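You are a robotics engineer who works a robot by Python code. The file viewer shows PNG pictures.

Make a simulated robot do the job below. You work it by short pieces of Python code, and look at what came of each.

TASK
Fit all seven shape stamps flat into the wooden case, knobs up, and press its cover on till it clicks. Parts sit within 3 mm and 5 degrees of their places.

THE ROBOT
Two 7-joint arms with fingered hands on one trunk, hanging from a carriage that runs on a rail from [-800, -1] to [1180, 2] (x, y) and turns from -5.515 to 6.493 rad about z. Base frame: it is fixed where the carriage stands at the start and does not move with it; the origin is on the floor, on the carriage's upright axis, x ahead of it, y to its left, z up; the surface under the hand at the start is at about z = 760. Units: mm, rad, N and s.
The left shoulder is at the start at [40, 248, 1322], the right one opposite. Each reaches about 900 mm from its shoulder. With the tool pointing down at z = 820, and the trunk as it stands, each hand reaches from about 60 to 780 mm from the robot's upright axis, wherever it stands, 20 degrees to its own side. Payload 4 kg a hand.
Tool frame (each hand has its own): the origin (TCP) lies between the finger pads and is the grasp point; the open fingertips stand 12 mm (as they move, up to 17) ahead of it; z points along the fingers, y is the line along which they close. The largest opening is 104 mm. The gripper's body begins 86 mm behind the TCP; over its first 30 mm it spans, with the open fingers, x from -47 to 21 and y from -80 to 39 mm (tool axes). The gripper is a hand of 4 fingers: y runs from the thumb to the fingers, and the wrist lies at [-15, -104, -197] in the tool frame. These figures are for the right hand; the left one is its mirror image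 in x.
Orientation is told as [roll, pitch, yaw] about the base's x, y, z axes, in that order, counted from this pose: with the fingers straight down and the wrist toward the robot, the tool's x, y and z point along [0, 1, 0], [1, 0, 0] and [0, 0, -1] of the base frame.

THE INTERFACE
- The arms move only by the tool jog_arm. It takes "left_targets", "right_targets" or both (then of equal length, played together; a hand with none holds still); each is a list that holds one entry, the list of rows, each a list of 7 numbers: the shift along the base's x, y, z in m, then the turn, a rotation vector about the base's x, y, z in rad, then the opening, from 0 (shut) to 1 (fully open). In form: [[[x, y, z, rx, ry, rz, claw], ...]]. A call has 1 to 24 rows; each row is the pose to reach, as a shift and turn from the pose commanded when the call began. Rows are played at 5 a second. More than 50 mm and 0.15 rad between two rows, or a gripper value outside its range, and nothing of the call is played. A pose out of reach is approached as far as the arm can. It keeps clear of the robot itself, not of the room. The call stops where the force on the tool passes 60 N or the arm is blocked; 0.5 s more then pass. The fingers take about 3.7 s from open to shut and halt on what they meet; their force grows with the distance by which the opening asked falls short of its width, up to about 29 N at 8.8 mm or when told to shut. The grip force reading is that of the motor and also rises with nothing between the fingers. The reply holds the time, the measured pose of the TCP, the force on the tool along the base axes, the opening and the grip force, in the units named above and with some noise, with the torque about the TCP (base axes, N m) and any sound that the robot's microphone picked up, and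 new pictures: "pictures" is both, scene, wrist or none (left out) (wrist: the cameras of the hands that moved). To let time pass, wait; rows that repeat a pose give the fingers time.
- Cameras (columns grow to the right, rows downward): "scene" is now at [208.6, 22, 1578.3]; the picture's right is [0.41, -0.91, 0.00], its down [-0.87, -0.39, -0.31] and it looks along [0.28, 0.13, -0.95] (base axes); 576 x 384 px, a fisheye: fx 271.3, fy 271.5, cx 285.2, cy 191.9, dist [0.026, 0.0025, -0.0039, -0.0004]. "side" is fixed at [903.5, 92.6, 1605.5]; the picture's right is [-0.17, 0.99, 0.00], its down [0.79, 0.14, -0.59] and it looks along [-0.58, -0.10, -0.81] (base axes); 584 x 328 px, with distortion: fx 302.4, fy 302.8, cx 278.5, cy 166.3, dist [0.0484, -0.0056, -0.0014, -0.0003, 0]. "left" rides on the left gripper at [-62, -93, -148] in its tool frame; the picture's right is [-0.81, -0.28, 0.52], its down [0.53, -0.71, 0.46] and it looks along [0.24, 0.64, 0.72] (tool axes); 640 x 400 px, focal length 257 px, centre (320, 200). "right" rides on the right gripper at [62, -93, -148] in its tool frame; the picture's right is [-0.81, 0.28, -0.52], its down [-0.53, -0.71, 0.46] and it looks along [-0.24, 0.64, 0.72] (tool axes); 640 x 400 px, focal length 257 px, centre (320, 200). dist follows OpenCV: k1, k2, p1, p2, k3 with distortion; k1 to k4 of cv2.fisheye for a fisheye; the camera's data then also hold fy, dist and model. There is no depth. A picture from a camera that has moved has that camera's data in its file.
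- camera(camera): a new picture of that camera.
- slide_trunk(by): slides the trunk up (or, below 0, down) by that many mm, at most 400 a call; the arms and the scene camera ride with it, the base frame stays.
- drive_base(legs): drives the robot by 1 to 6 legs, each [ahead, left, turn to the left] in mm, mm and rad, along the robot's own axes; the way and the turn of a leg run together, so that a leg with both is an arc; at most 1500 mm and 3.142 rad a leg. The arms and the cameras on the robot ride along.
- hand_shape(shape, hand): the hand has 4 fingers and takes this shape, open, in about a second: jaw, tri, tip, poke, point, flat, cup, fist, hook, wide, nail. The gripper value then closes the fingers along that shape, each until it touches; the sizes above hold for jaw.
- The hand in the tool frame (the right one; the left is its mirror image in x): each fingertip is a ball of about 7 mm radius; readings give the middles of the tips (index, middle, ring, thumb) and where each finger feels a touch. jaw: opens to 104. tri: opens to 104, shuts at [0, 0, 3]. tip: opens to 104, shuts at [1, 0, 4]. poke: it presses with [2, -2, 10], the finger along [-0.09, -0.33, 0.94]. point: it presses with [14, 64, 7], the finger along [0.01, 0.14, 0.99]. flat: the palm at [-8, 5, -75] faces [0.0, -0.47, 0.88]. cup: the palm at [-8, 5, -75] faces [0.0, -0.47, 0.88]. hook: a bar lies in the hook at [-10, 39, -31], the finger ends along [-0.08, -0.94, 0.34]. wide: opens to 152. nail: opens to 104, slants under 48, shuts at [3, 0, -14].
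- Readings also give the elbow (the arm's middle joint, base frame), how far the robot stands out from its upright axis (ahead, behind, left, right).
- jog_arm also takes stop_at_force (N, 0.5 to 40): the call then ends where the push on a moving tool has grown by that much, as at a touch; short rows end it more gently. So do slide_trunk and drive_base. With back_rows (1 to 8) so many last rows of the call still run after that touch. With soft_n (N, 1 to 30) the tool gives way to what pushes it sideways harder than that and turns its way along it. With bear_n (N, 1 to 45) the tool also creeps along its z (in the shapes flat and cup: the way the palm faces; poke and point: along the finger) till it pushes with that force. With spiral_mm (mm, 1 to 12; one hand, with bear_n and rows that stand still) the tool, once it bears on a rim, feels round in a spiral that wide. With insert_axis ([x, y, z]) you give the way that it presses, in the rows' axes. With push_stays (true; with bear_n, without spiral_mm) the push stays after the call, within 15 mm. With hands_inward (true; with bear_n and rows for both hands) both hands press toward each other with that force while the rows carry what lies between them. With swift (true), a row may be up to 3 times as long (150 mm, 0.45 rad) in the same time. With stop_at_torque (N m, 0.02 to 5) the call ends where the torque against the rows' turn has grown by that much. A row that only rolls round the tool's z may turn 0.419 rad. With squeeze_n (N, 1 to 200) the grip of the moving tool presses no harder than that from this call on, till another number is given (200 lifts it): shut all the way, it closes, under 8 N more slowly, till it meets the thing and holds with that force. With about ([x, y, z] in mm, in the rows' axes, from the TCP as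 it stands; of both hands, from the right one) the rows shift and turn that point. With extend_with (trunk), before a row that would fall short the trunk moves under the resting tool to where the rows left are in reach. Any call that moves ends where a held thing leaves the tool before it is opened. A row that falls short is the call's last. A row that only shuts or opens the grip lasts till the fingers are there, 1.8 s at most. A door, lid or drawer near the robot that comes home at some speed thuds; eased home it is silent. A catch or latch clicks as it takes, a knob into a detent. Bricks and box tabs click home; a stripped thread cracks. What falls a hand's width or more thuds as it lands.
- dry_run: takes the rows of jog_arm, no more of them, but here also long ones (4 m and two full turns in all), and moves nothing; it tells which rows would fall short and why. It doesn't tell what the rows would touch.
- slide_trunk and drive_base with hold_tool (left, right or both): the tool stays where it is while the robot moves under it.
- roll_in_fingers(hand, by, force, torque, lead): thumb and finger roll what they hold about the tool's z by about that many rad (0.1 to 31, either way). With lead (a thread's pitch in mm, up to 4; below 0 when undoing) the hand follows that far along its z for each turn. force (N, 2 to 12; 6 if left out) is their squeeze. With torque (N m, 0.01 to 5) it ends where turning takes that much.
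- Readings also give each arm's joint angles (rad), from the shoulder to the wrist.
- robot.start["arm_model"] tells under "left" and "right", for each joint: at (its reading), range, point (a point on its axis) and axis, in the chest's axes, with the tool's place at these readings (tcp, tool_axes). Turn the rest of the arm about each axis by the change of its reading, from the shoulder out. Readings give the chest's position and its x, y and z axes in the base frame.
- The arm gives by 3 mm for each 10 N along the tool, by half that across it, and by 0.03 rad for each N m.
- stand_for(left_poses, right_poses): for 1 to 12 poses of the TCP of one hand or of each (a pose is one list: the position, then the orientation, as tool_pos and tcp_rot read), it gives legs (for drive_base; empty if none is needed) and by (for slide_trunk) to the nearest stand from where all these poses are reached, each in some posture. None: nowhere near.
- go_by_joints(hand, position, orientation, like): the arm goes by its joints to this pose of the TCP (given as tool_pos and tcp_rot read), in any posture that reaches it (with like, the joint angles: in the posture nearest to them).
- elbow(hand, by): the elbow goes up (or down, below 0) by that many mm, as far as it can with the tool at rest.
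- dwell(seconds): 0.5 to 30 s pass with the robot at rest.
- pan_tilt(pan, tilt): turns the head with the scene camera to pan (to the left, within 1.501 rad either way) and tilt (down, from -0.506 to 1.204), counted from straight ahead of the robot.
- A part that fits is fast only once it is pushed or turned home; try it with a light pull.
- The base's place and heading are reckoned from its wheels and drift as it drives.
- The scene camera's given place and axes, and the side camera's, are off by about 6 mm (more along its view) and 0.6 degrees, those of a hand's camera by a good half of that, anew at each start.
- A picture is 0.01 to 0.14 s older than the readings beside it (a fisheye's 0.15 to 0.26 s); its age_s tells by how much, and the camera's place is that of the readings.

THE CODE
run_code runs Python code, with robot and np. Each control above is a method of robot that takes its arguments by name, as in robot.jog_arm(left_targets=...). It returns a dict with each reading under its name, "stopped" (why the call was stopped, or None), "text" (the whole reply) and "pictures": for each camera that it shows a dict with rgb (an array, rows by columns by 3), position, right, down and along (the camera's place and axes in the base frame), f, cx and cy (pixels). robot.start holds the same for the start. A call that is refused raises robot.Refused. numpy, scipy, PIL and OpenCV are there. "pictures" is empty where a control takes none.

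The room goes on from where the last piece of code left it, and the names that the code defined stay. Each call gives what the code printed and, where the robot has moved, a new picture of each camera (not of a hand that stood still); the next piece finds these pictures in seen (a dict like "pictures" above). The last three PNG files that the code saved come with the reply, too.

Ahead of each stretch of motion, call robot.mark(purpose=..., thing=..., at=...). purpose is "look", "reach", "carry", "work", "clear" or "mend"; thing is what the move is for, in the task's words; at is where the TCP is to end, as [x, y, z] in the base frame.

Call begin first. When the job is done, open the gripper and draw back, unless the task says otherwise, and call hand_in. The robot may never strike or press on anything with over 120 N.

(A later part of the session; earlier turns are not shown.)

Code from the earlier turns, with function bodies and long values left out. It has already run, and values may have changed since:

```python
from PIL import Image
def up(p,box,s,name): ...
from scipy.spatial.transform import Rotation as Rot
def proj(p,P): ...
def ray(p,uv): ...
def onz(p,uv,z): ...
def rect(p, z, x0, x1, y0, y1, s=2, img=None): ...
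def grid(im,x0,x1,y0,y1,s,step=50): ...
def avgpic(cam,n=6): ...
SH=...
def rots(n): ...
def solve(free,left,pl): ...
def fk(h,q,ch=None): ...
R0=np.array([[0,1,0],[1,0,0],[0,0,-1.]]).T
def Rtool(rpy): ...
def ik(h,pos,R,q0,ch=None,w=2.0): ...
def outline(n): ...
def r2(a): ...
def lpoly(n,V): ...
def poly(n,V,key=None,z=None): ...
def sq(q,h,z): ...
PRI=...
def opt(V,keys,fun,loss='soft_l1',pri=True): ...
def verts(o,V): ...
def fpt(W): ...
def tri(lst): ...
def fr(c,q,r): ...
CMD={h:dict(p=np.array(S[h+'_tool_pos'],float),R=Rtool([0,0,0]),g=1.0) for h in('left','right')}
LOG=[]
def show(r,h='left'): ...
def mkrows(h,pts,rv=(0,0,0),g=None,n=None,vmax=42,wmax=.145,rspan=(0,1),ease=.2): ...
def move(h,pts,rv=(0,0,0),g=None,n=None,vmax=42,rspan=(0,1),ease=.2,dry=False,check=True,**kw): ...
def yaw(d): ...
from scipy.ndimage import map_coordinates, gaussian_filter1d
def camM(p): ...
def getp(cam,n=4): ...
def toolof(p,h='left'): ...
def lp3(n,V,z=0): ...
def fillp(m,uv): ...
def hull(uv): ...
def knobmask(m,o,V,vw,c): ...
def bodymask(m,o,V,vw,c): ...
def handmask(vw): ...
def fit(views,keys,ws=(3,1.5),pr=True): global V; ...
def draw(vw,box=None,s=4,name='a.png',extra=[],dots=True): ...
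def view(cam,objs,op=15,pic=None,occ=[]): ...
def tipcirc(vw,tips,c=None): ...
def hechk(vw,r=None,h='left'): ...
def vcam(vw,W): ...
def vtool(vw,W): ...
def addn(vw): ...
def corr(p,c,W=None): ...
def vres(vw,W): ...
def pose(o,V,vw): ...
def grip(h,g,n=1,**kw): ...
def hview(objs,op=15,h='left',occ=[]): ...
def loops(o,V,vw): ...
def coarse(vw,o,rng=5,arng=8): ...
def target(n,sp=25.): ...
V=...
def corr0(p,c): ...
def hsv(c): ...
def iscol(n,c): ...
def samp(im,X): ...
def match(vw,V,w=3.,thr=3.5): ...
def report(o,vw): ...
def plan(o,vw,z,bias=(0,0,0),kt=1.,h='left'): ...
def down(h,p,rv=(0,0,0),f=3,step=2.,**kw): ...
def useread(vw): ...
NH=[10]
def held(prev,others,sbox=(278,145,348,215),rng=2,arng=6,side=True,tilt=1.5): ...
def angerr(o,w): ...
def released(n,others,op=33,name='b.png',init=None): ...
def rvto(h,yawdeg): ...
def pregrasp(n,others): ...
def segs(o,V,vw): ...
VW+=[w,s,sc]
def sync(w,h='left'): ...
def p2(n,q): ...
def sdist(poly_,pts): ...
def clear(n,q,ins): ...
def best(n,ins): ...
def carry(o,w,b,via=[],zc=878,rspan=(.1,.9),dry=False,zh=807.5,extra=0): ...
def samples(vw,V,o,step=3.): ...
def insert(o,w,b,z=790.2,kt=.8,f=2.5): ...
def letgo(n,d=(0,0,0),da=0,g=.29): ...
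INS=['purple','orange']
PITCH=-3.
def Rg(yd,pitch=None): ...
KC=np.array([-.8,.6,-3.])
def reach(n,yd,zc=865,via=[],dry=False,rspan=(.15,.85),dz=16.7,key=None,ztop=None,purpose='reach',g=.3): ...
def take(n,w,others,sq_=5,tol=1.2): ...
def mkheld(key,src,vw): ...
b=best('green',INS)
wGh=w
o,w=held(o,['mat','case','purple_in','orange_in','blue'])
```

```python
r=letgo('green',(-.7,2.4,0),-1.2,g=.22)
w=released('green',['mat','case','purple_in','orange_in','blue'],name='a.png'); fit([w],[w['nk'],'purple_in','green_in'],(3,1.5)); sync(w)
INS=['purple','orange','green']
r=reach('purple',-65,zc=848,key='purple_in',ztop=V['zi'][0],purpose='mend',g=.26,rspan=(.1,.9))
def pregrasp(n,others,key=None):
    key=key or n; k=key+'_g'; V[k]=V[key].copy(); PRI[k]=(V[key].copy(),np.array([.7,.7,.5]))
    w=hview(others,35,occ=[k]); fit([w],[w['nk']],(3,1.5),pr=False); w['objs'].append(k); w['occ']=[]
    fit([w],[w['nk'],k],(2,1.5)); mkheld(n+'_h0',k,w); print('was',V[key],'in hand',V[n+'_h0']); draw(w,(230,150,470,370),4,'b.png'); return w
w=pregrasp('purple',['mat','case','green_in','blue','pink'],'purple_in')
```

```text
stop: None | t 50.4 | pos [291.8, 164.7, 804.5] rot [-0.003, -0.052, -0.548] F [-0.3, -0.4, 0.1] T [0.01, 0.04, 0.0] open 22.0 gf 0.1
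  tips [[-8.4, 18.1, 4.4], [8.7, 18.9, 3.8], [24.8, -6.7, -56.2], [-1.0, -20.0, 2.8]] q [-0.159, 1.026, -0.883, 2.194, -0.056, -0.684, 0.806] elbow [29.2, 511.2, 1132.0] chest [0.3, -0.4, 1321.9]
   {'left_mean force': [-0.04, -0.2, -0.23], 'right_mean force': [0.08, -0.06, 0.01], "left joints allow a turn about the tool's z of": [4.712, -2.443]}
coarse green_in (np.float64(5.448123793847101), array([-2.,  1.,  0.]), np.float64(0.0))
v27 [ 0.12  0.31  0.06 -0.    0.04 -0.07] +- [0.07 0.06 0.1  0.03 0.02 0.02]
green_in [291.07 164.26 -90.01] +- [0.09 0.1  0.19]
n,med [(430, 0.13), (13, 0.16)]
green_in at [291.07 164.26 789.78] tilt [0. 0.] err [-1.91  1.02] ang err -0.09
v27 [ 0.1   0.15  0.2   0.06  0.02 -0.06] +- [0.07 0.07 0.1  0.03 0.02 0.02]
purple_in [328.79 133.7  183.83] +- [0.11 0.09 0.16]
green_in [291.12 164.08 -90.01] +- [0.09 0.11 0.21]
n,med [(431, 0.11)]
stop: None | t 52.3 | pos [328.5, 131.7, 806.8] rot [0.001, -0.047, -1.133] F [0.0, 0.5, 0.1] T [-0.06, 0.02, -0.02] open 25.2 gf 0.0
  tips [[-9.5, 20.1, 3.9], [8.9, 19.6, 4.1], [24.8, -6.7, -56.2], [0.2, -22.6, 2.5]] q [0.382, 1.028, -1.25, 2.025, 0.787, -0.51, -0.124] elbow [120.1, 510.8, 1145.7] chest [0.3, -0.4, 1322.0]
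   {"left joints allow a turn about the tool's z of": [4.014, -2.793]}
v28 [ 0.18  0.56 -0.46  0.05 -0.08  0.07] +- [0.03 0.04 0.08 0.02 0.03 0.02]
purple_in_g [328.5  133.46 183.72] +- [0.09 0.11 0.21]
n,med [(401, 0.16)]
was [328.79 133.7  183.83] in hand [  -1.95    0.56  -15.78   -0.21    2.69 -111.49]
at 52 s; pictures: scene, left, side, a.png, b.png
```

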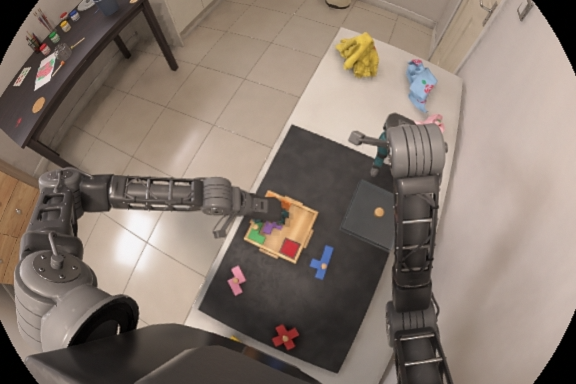

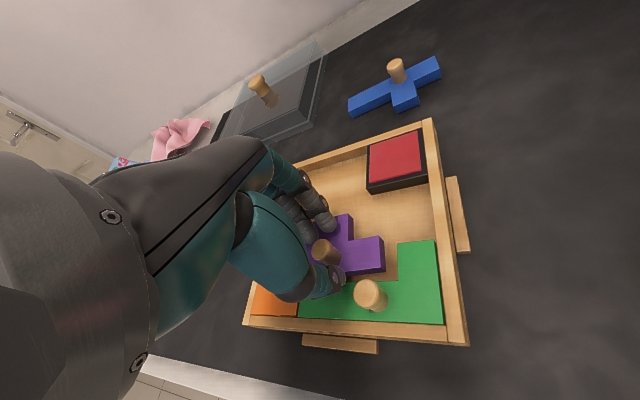

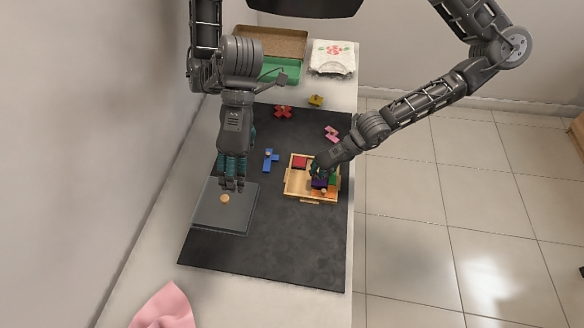

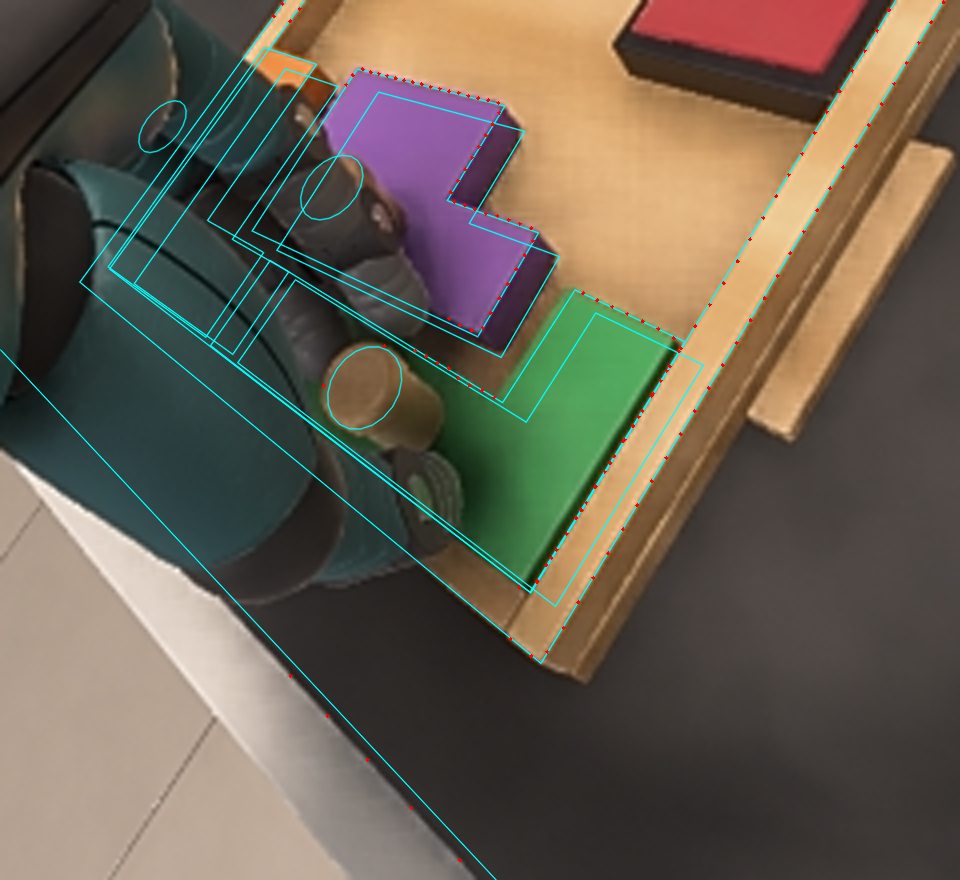

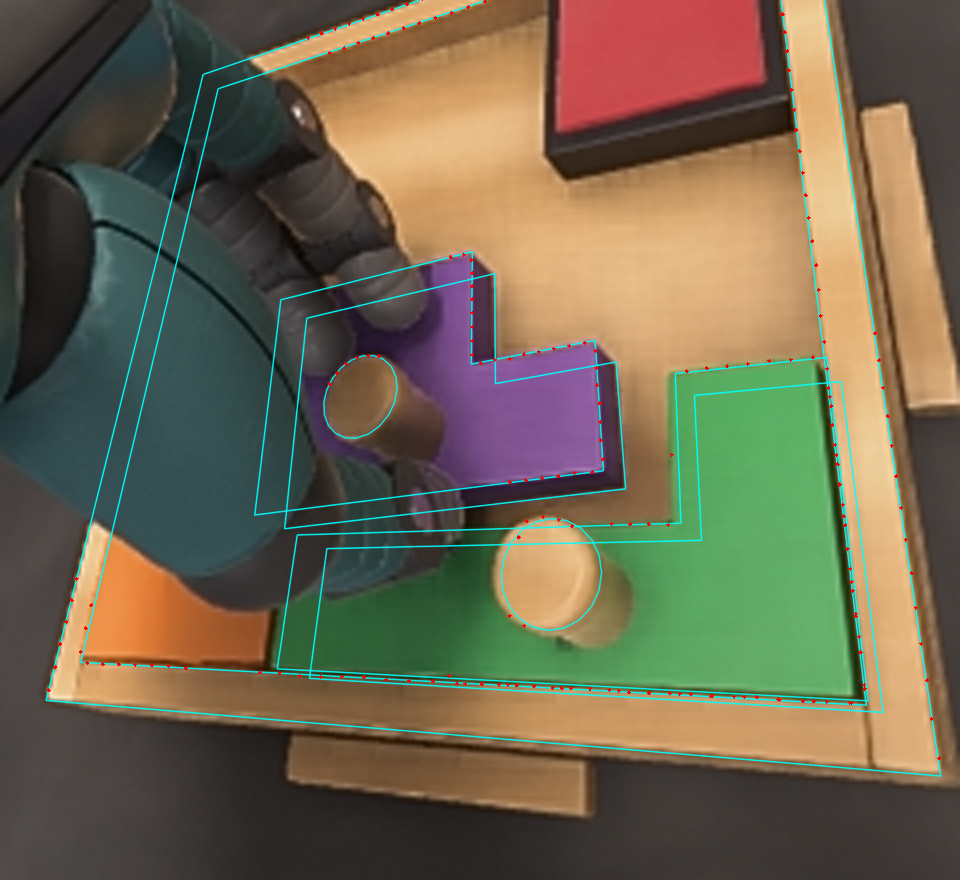

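```python
def match0(vw,V,w=3.,thr=3.5):
    im=vw['pic']['rgb'].astype(float); out=[]; c=corr(vw['pic'],V['c_'+vw['cam']],V)
    for o in vw['objs']:
        I,F,uv,nn,t=samples(vw,V,o)
        if not len(I): continue
        s=np.arange(-w-2,w+2.01,.25); pr=0
        for dt in(-1,0,1): pr=pr+samp(im,uv[:,None]+s[None,:,None]*nn[:,None]+dt*t[:,None])/3
        D=gaussian_filter1d(pr,2,axis=1,order=1)*4; G=np.linalg.norm(D,axis=2)
        Gw=np.sqrt(G)*np.exp(-.5*(s/w)**2); pkm=np.zeros_like(G,bool); pkm[:,1:-1]=(G[:,1:-1]>=G[:,:-2])&(G[:,1:-1]>G[:,2:]); Gw[~pkm]=0; Gw[:,np.abs(s)>w]=0
        if o.split('_')[0] in SH and ('_in' in o or ('_h' in o and vw.get('low'))):
            A,Bb=segs(o,V,vw); near=((proj(c,A[I]*(1-F)+Bb[I]*F-[0,0,12])-uv)*nn).sum(1)>1; Gw[near[:,None]&(D.sum(2)>0)]=0
        j=np.clip(Gw.argmax(1),1,len(s)-2); k=np.arange(len(j)); g0,g1,g2=G[k,j-1],G[k,j],G[k,j+1]
        d=s[j]+.25*.5*(g0-g2)/np.minimum(g0-2*g1+g2,-1e-9); ok=(Gw.max(1)>0)&(g1>thr)
        out.append((o,I[ok],F[ok],(uv+d[:,None]*nn)[ok],nn[ok]))
    vw['m']=out
def held(prev,others,sbox=(278,145,348,215),rng=2,arng=6,side=True,tilt=1.5,low=False):
    NH[0]+=1; n=prev.split('_')[0]; o='%s_h%d'%(n,NH[0]); V[o]=V[prev].copy(); PRI[o]=(V[prev].copy(),np.array([1.5,1.5,.7,tilt,tilt,30.]))
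    w=hview(others,occ=[o]); fit([w],[w['nk']],(3,1.5),pr=False); w['objs']=others+[o]; w['occ']=[]; w['low']=low
    if not low: coarse(w,o,rng,arng)
    s=view('side',[o]); s['tool']=vtool(w,V)
    fit([w,s] if side else [w],[w['nk'],o],(2,1.5,1.5)); report(o,w)
    a=draw(w,(230,150,470,370),4,None); b=draw(s,sbox,12,None); b=np.pad(b,((0,a.shape[0]-b.shape[0]),(0,0),(0,0)))
    Image.fromarray(np.hstack([a,b])).save('a.png'); return o,w
V['green_in']=V['green_in']+[1.4,-.2,0]; fit([w],[w['nk'],'green_in'],(2,1.5)); report('green_in',w); mkheld('purple_h0','purple_in_g',w)
oth=['mat','case','green_in','blue']
o,w=take('purple',w,oth,sq_=4)
sync(w); p,rv=plan(o,w,pose(o,V,w)[0][2]+.2,bias=(1.2,1.2,0),kt=0); c=CMD['left']['p']
r=move('left',[c+(p-c)*[.75,.2,1],p],rv,n=6,rspan=(0,.5),stop_at_force=2.5)
o,w=held(o,oth,low=True)
```

```text
v28 [ 0.21  0.64 -0.36  0.06 -0.06  0.04] +- [0.03 0.03 0.07 0.02 0.03 0.02]
green_in [292.8  163.81 -89.89] +- [0.06 0.05 0.1 ]
n,med [(409, 0.13)]
green_in at [292.8  163.81 789.78] tilt [0. 0.] err [-0.18  0.57] ang err 0.03
in hand [  -1.89    0.5   -15.89   -0.19    2.67 -111.46] fix [-0.26  0.42  0.  ]
stop: None | t 53.8 | pos [328.5, 131.8, 806.9] rot [0.001, -0.047, -1.133] F [0.1, -0.2, -0.2] T [-0.03, 0.02, 0.02] open 6.5 gf 3.4
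  tips [[-8.8, 9.5, 3.6], [8.9, 10.5, 4.0], [25.1, -6.2, -60.4], [-0.2, -12.7, 2.9]] q [0.382, 1.028, -1.25, 2.025, 0.787, -0.51, -0.122] elbow [120.1, 510.8, 1145.7] chest [0.3, -0.4, 1321.9]
   {'left_mean force': [-0.17, 0.1, -0.02], 'left_touch': [[-5.5, 5.1, 2.9], [4.8, 6.4, 3.3], None, [-0.2, -7.7, 2.0]], 'right_mean force': [-0.03, 0.4, 0.12], "left joints allow a turn about the tool's z of": [4.014, -2.793]}
coarse purple_h23 (np.float64(5.070975047230534), array([ 1.5, -2. ,  0. ]), np.float64(0.0))
v29 [ 0.28  0.76 -0.46  0.06 -0.06  0.04] +- [0.03 0.03 0.07 0.02 0.03 0.02]
purple_h23 [   0.24    0.57  -15.35   -1.32    3.57 -111.64] +- [0.21 0.11 0.3  0.37 0.25 0.19]
n,med [(489, 0.13)]
purple_h23 at [329.49 131.74 790.33] tilt [ 1.42 -0.33] err [-13.53  -6.57] ang err 3.48
shift [14.77  7.83  0.2 ] turn [ 0.    0.   -3.48]
stop: None | t 55.4 | pos [342.3, 140.0, 806.3] rot [0.003, -0.052, -1.199] F [0.4, 0.0, -0.4] T [0.01, 0.02, 0.01] open 6.3 gf 4.2
  tips [[-7.9, 9.1, 4.0], [8.1, 10.6, 3.8], [25.1, -5.0, -61.3], [-0.2, -12.7, 2.9]] q [0.476, 1.035, -1.309, 1.976, 0.99, -0.487, -0.319] elbow [133.2, 512.9, 1156.3] chest [0.3, -0.4, 1321.9]
   {'left_touch': [[-4.9, 5.1, 2.9], [5.2, 6.1, 3.5], None, [0.6, -7.2, 1.5]], "left joints allow a turn about the tool's z of": [3.84, -2.967]}
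v30 [ 0.66  0.42 -0.13 -0.03  0.   -0.  ] +- [0.03 0.03 0.08 0.02 0.03 0.01]
purple_h24 [  -0.2     0.31  -14.68   -2.95    3.45 -110.92] +- [0.23 0.12 0.31 0.42 0.29 0.18]
n,med [(500, 0.14), (14, 0.15)]
purple_h24 at [343.19 139.77 791.5 ] tilt [2.83 0.61] err [0.17 1.46] ang err 0.30
at 55 s; pictures: scene, left, side, a.png
```

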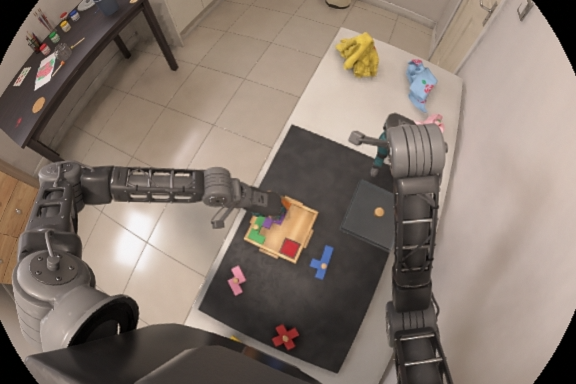

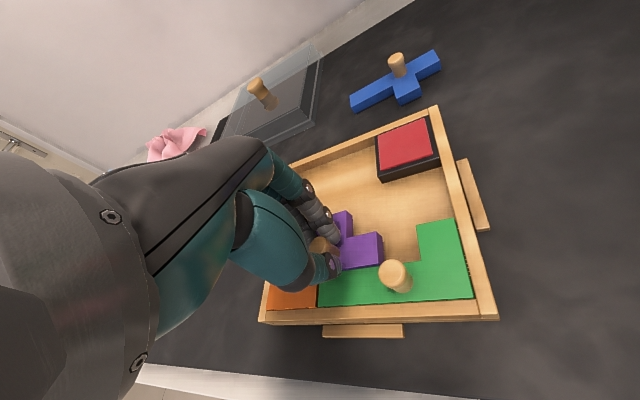

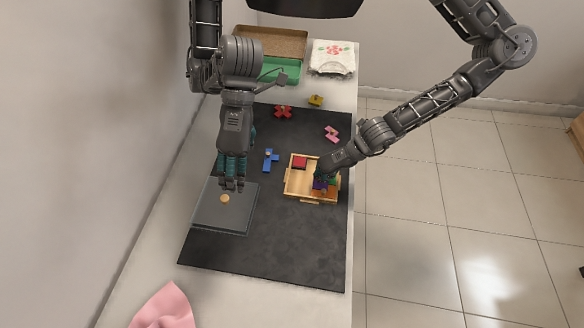

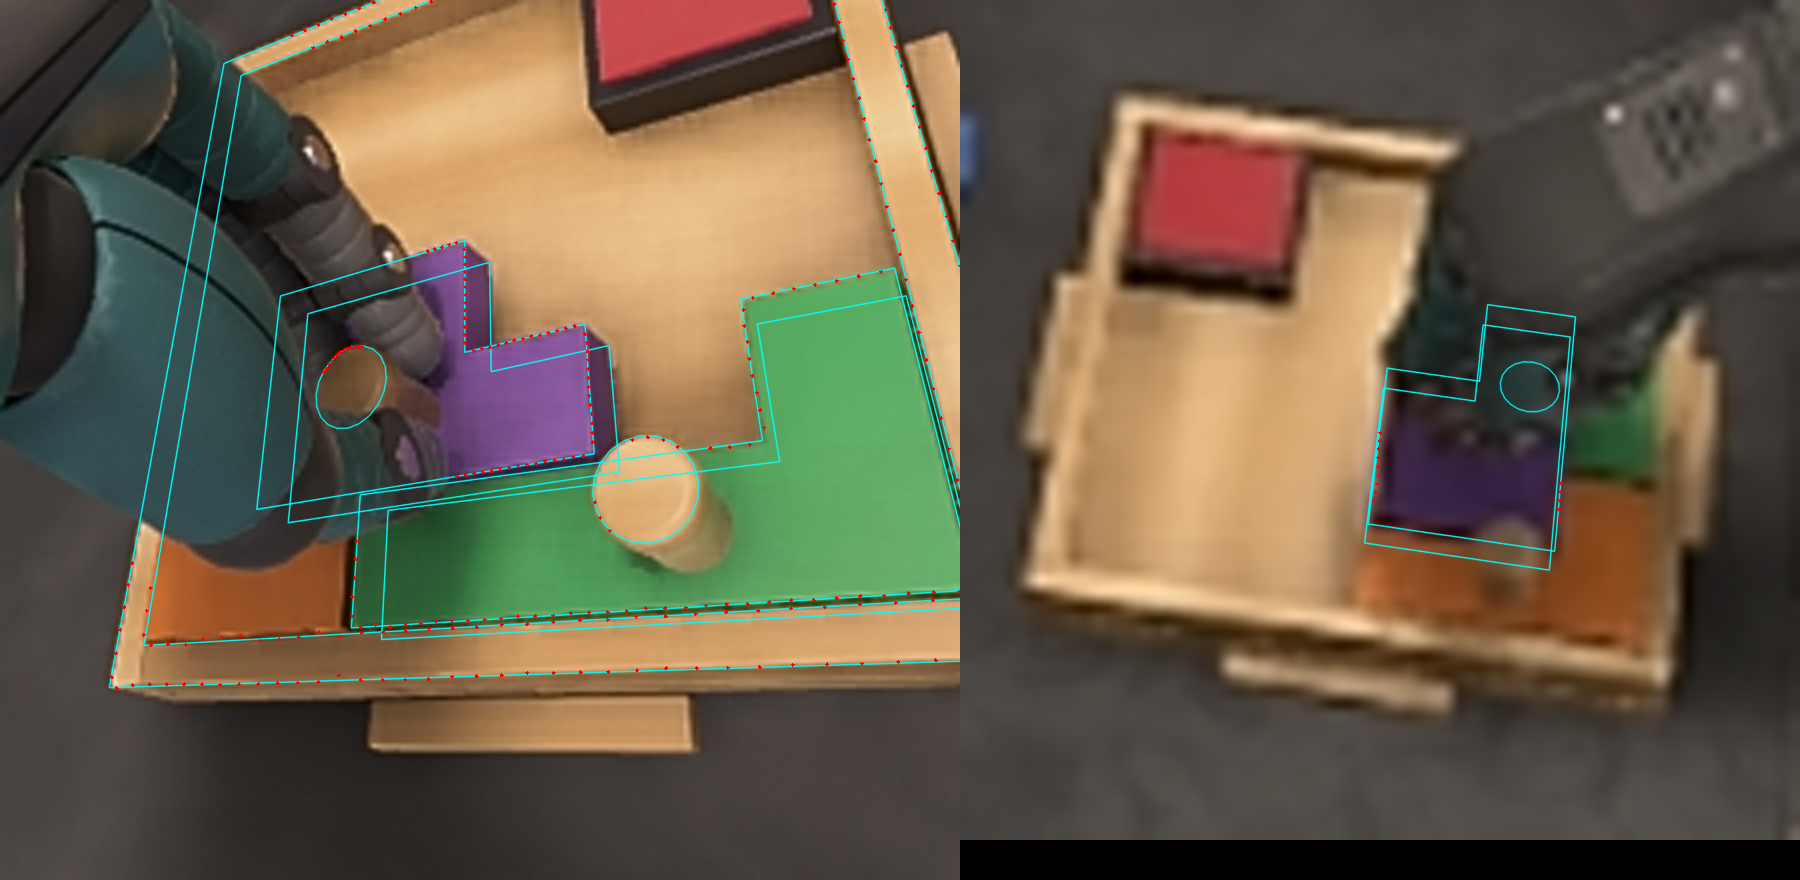

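```python
r=letgo('purple',(1.3,-.2,-.8),0,g=.23)
w=released('purple',['mat','case','green_in','blue'],name='a.png',init=target('purple')+[1,1.3,0]); sync(w)
r=reach('pink',-100,zc=860)
w=pregrasp('pink',['mat','red','yellow'][:2])
```

```text
stop: None | t 56.9 | pos [344.3, 140.4, 804.9] rot [0.003, -0.052, -1.197] F [-0.2, -0.6, 0.7] T [0.03, -0.02, -0.03] open 22.4 gf 0.0
  tips [[-8.4, 19.3, 4.4], [7.3, 20.5, 4.0], [24.4, -6.9, -56.2], [0.0, -19.3, 2.8]] q [0.48, 1.03, -1.311, 1.967, 0.995, -0.485, -0.325] elbow [136.1, 511.6, 1154.6] chest [0.3, -0.4, 1321.9]
   {'left_mean force': [0.11, -0.02, -0.06], 'right_mean force': [0.15, 0.06, -0.06], "left joints allow a turn about the tool's z of": [3.84, -2.967]}
coarse purple_in (np.float64(5.629123670774481), array([1., 0., 0.]), np.float64(-1.0))
v31 [ 0.03  0.03  0.12  0.03  0.05 -0.06] +- [0.03 0.03 0.09 0.02 0.03 0.01]
purple_in [345.05 139.88 180.29] +- [0.11 0.13 0.27]
n,med [(464, 0.15), (6, 0.19)]
purple_in at [345.05 139.88 789.78] tilt [0. 0.] err [2.03 1.56] ang err 0.21
stop: None | t 59.7 | pos [129.1, 147.8, 800.8] rot [0.004, -0.054, -1.739] F [-0.3, 0.0, 0.8] T [0.01, 0.02, 0.0] open 28.2 gf 0.0
  tips [[-9.0, 22.2, 3.6], [8.5, 21.8, 4.1], [24.4, -6.9, -56.2], [0.3, -22.9, 3.1]] q [0.358, 1.216, -1.578, 2.238, 0.963, -0.456, -0.805] elbow [89.7, 540.6, 1189.2] chest [0.4, -0.5, 1321.9]
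   {"left joints allow a turn about the tool's z of": [3.665, -2.967]}
v32 [-0.44  0.05 -0.82  0.14  0.1  -0.  ] +- [0.1  0.06 0.18 0.03 0.06 0.03]
pink_g [128.75 149.4  -36.64] +- [0.13 0.14 0.19]
n,med [(254, 0.11)]
was [128.53 149.38 -36.55] in hand [ -2.78  -0.   -17.6   -0.11   2.94  63.02]
at 60 s; pictures: scene, left, side, a.png, b.png
```

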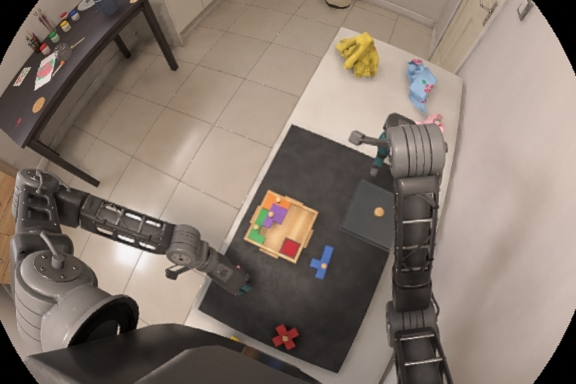

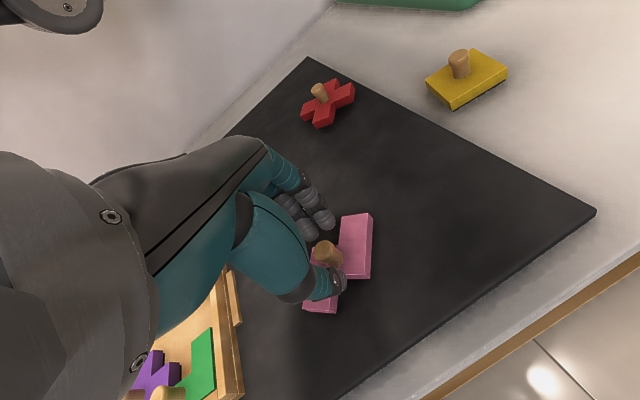

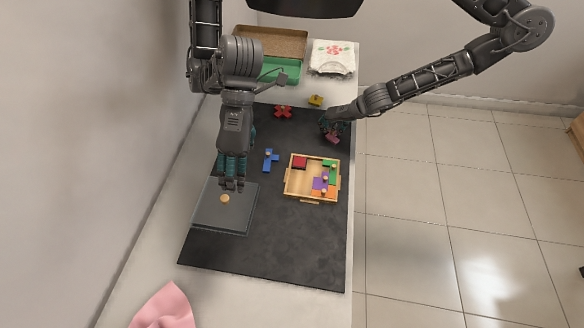

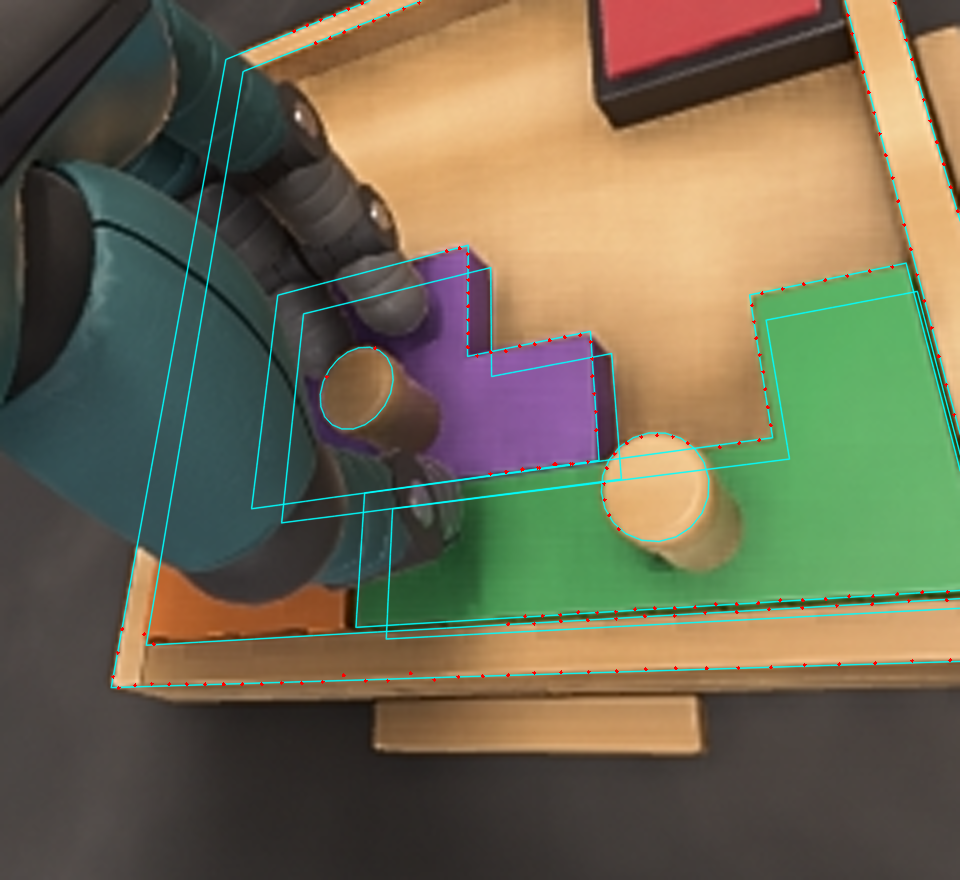

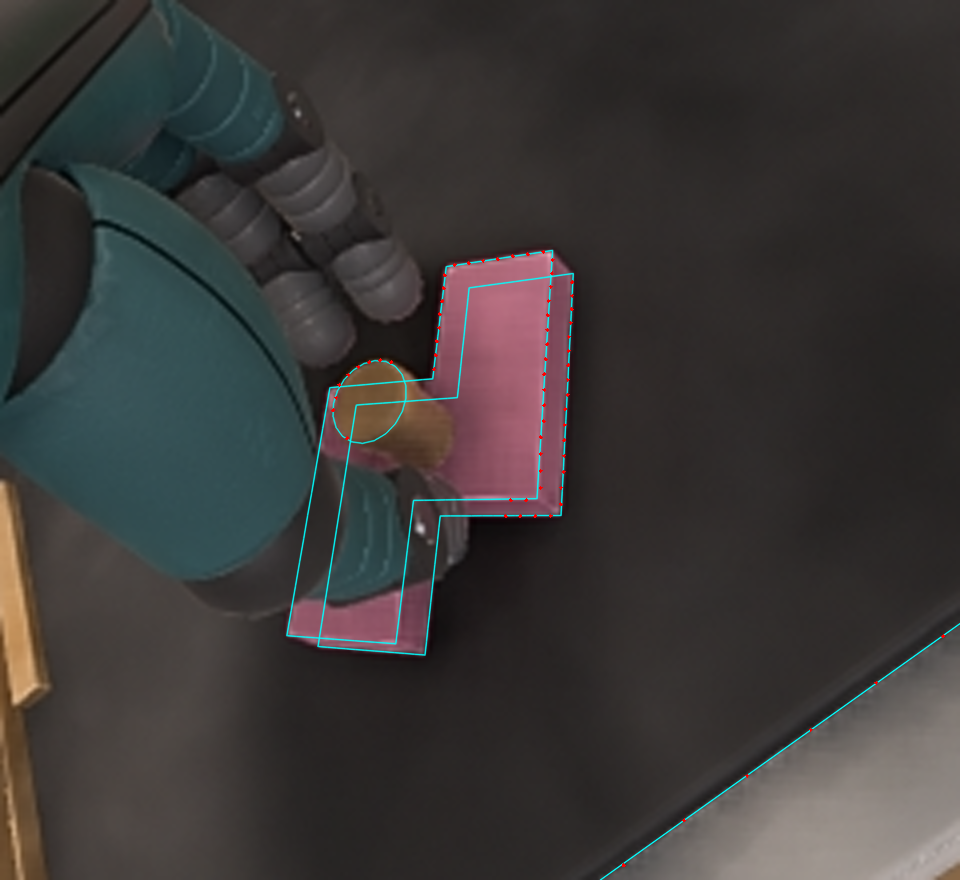

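```python
pose0=pose
def pose(o,V,vw):
    t,R=pose0(o,V,vw)
    if o in('yellow','yellow_g'): t[2]=V['zy'][0]
    return t,R
V['zy']=V['zt']-7.7; V['yellow']=V['yellow']+[-8,0,0]
w['objs'].append('yellow'); coarse(w,'yellow',8,8); fit([w,VW[1]],[w['nk'],'yellow','zy','pink_g'],(2,1.5)); wP=w; mkheld('pink_h0','pink_g',w); draw(w,(280,30,540,140),5,'c.png')
KC=np.array([0,.5,-3.])
def take(n,w,others,sq_=5,tol=1.2):
    sync(w); q=V[n+'_h0']; t,R=pose(n+'_h0',V,w); tp,Rt=vtool(w,V); d=np.r_[(t-(tp+Rt@R0.T@KC))[:2],t[2]+16.5-tp[2]]; print('in hand',q,'fix',d); g=CMD['left']['g']
    if np.linalg.norm(d)>tol:
        rows=[[*(d/1000),0,0,0,g],[*(d/1000),0,0,0,0],[*(d/1000),0,0,0,0]]; CMD['left']['p']+=d; q[:3]-=(Rt@R0.T).T@d
    else: rows=[[0,0,0,0,0,0,0]]*2
    r=robot.jog_arm(left_targets=[[list(map(float,x)) for x in rows]],squeeze_n=sq_); LOG.append(r); show(r); CMD['left']['g']=0
    return held(n+'_h0',others,tilt=.7,side=False)
o,w=take('pink',w,['mat','red','yellow'])
assert sum(t is not None for t in LOG[-1]['left_touch'])==3
b=best('pink',INS)
r=carry(o,w,b,zc=866,zh=808)
oth=['mat','case','purple_in','green_in','blue']
o,w=held(o,oth,rng=3,tilt=4)
```

```text
coarse yellow (np.float64(4.544713684096791), array([-3.,  1.,  0.]), np.float64(-2.0))
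v32 [-0.41  0.06 -0.77  0.15  0.11 -0.01] +- [0.1  0.06 0.17 0.03 0.05 0.03]
yellow [-58.05  72.57 -13.8 ] +- [0.26 0.33 0.21]
zy [772.4] +- [0.35]
pink_g [128.78 149.37 -36.65] +- [0.13 0.14 0.19]
n,med [(333, 0.12), (350, 0.08)]
in hand [ -2.75   0.01 -17.64  -0.1    2.93  63.02] fix [-0.12  2.05 -1.26]
stop: None | t 61.4 | pos [126.6, 150.8, 798.0] rot [0.005, -0.05, -1.739] F [-0.8, 1.0, -0.1] T [-0.01, 0.03, 0.0] open 4.8 gf 3.2
  tips [[-9.1, 10.1, 3.5], [9.0, 10.5, 4.3], [25.4, -6.7, -60.8], [-0.5, -12.2, 2.1]] q [0.36, 1.222, -1.581, 2.234, 0.976, -0.449, -0.819] elbow [88.9, 542.5, 1189.6] chest [0.3, -0.4, 1321.8]
   {'left_mean force': [-0.12, 0.07, -0.02], 'left_touch': [[-5.4, 5.9, 3.5], [6.2, 6.4, 3.1], None, [0.1, -5.8, 2.0]], 'right_mean force': [0.28, -0.1, -0.1], "left joints allow a turn about the tool's z of": [3.665, -2.967]}
coarse pink_h25 (np.float64(5.098446659622877), array([-0.5, -2. ,  0. ]), np.float64(6.0))
v33 [ 0.8   0.06  0.05  0.05  0.09 -0.06] +- [0.1  0.06 0.19 0.03 0.04 0.02]
pink_h25 [  0.13  -0.17 -14.18  -0.99   2.35  68.32] +- [0.1  0.07 0.19 0.26 0.23 0.14]
n,med [(425, 0.13)]
pink_h25 at [127.87 149.71 784.77] tilt [0.94 0.4 ] err [-152.68   36.49] ang err -31.44
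best bias [ 0.25  0.31 -0.12] {'wall': 1.43, 'purple': 2.72, 'orange': 51.28, 'green': 1.23, 'pad': 1.14}
shift [152.47 -36.15  23.23] turn [ 0.    0.   31.33]
stop: None | t 63.7 | pos [281.8, 112.9, 823.4] rot [-0.003, -0.05, -1.195] F [-0.1, 0.1, -0.7] T [0.01, 0.02, 0.01] open 5.8 gf 3.5
  tips [[-8.3, 8.5, 4.4], [9.0, 10.5, 4.3], [25.2, -5.5, -62.8], [-0.5, -12.2, 2.1]] q [0.328, 1.065, -1.265, 2.157, 0.674, -0.546, -0.059] elbow [108.3, 518.9, 1155.2] chest [0.3, -0.5, 1321.9]
   {'left_touch': [[-3.6, 5.9, 2.8], [6.0, 5.4, 2.9], None, [0.9, -6.6, 2.0]], "left joints allow a turn about the tool's z of": [4.189, -2.793]}
coarse pink_h26 (np.float64(6.012996343213105), array([0.5, 0. , 0. ]), np.float64(-2.0))
v34 [-0.22  0.53 -0.13 -0.06  0.05 -0.01] +- [0.05 0.04 0.08 0.02 0.03 0.02]
pink_h26 [  0.48   0.14 -14.41  -3.38   2.41  65.69] +- [0.1  0.07 0.18 0.27 0.25 0.15]
n,med [(569, 0.14), (17, 0.1)]
pink_h26 at [281.36 113.11 808.33] tilt [3.21 1.8 ] err [ 0.8  -0.11] ang err -2.97
at 64 s; pictures: scene, left, side, c.png, a.png
```

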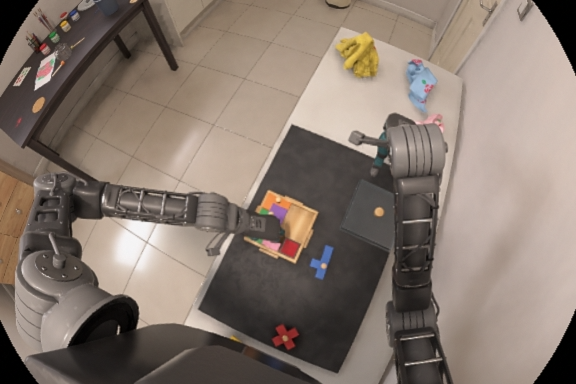

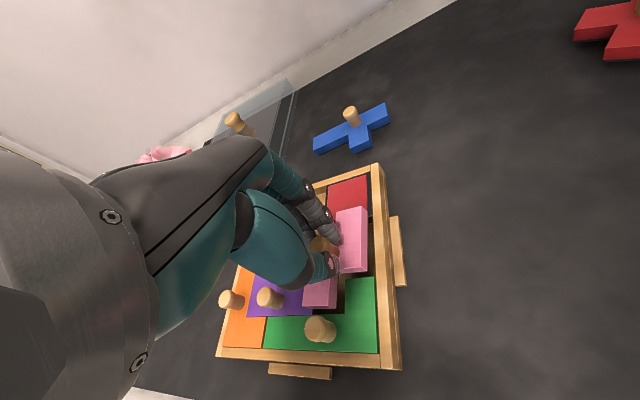

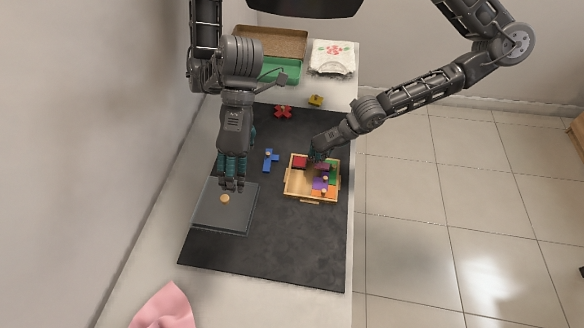

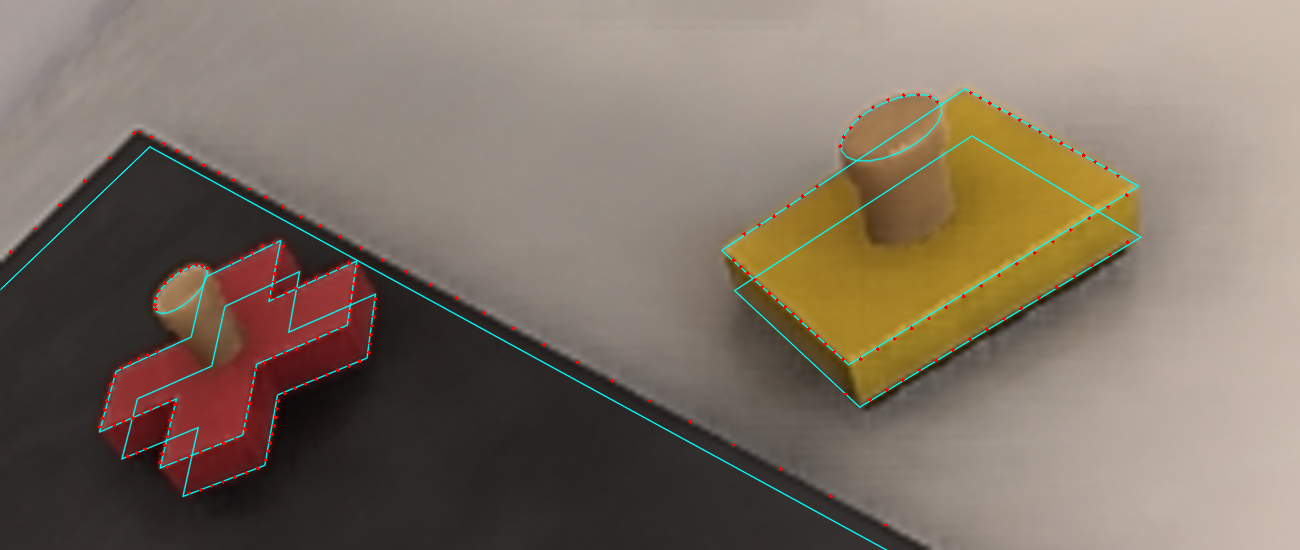

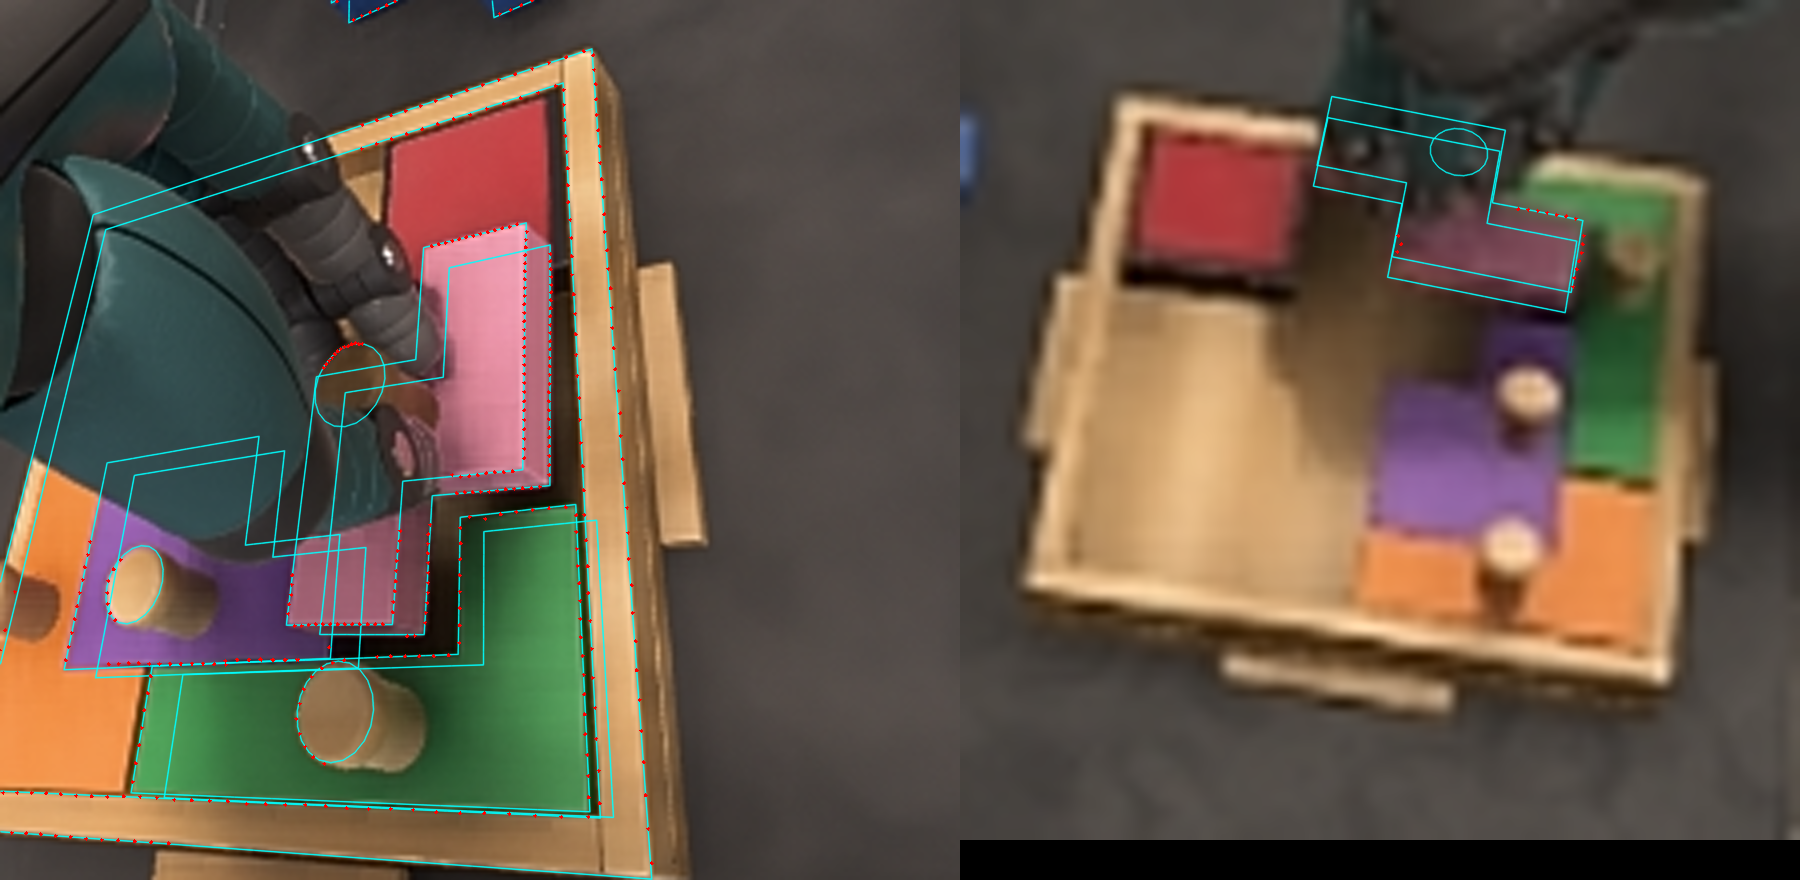

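```python
c=corr(wGh['pic'],V['c_left']); u=lambda a:(np.array(a)+.5)/4-.5+[230,150]
print('pad bottom',(onz(c,u([(662,133),(845,191)]),V['zi'][0]-14)[:,:2]-V['case'][:2]))
for z in (786,787,788): print(z,(onz(c,u([(649,105),(855,170),(716,0)]),z)[:,:2]-V['case'][:2]).ravel())
b=np.array([.7,.35,0])
sync(w); p,rv=plan(o,w,803.5,bias=b,kt=.9)
r=move('left',[p+[0,0,3],p],rv,n=3)
o,w=held(o,oth,side=False)
```

```text
pad bottom [[-25.3  -26.21]
 [-69.87 -26.99]]
786 [-25.16 -27.25 -73.99 -27.33 -24.06 -57.72]
787 [-25.89 -26.79 -74.46 -26.86 -24.79 -57.09]
788 [-26.61 -26.32 -74.92 -26.4  -25.53 -56.46]
shift [-0.86 -0.01 -4.85] turn [ 1.69 -2.85  2.92]
stop: None | t 64.8 | pos [279.4, 117.0, 817.7] rot [0.057, -0.048, -1.144] F [0.3, 0.1, -0.8] T [-0.04, -0.03, 0.0] open 5.8 gf 3.8
  tips [[-8.5, 9.0, 4.2], [8.6, 9.4, 4.9], [25.1, -6.2, -62.0], [-0.5, -12.2, 2.1]] q [0.222, 1.047, -1.201, 2.176, 0.452, -0.571, 0.079] elbow [91.1, 512.3, 1141.6] chest [0.4, -0.3, 1321.9]
   {'left_touch': [[-5.7, 6.5, 2.7], [5.7, 6.2, 3.0], None, [-0.8, -6.2, 1.9]], "left joints allow a turn about the tool's z of": [4.189, -2.618]}
coarse pink_h27 (np.float64(6.162293740651424), array([-0.5, -0.5,  0. ]), np.float64(1.0))
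v35 [-0.11 -0.72 -0.11 -0.02  0.05 -0.  ] +- [0.05 0.04 0.07 0.02 0.03 0.02]
pink_h27 [  0.41  -0.44 -14.23  -4.68   3.59  66.38] +- [0.1  0.07 0.18 0.24 0.24 0.15]
n,med [(582, 0.14)]
pink_h27 at [280.25 114.54 803.07] tilt [ 1.67 -0.17] err [-0.31  1.32] ang err 0.81
at 65 s; pictures: scene, left, side, a.png
```

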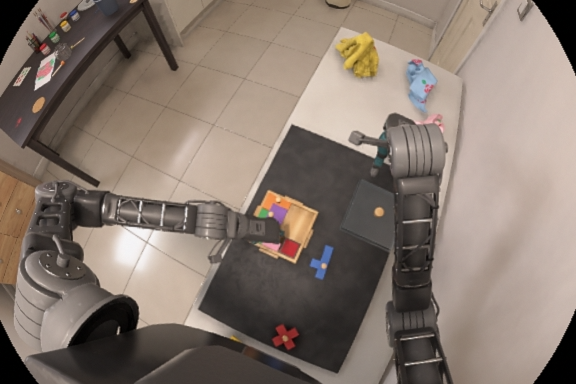

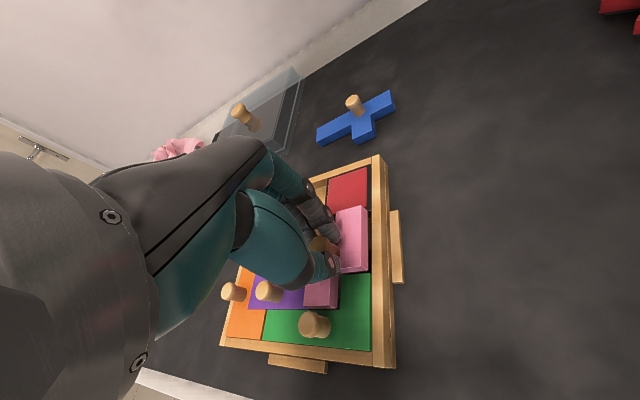

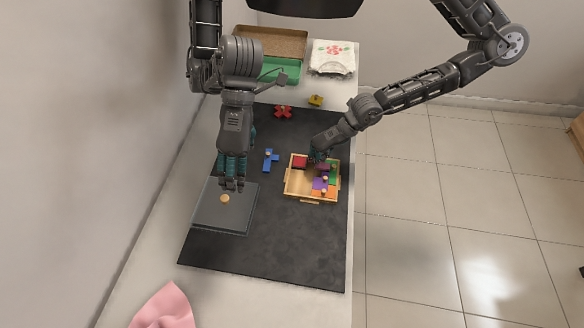

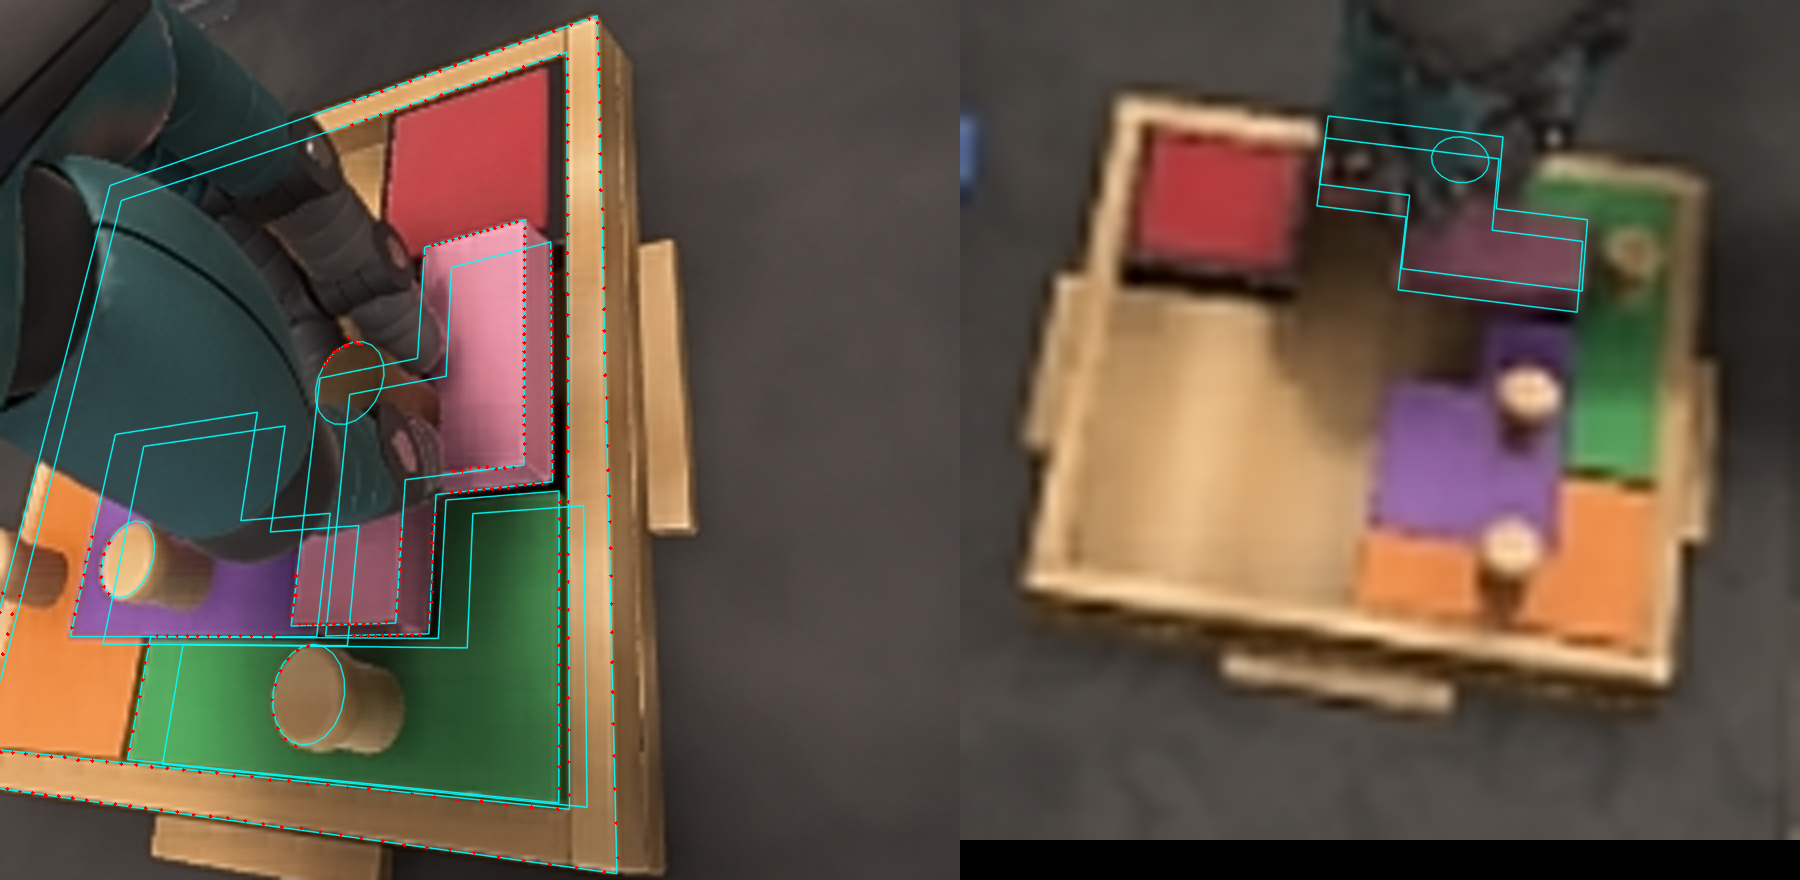

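```python
r=insert(o,w,np.array([.8,.1,0]),kt=.5)
o,w=held(o,oth,side=False,low=True)
```

```text
shift [  0.92  -1.18 -12.88] turn [-0.09 -0.84 -0.81]
stop: None | t 66.4 | pos [280.1, 112.0, 805.3] rot [0.07, -0.049, -1.162] F [-0.2, -0.1, 0.6] T [0.0, 0.0, 0.03] open 5.7 gf 3.7
  tips [[-8.5, 9.0, 4.2], [8.6, 9.4, 4.9], [25.1, -6.2, -62.0], [-0.5, -12.2, 2.1]] q [0.222, 1.023, -1.215, 2.138, 0.44, -0.552, 0.054] elbow [96.6, 512.9, 1135.5] chest [0.3, -0.4, 1321.8]
   {'left_touch': [[-5.3, 6.7, 2.7], [5.8, 6.0, 3.0], None, [0.0, -6.0, 2.3]], "left joints allow a turn about the tool's z of": [4.189, -2.443]}
v36 [ 0.23  0.96 -0.7   0.04  0.06 -0.04] +- [0.05 0.03 0.07 0.02 0.03 0.02]
pink_h28 [  0.59  -0.38 -14.29  -4.49   3.32  66.74] +- [0.14 0.11 0.22 0.35 0.31 0.2 ]
n,med [(479, 0.14)]
pink_h28 at [281.31 112.38 790.42] tilt [ 0.69 -0.33] err [ 0.75 -0.84] ang err 0.13
at 66 s; pictures: scene, left, side, a.png
```

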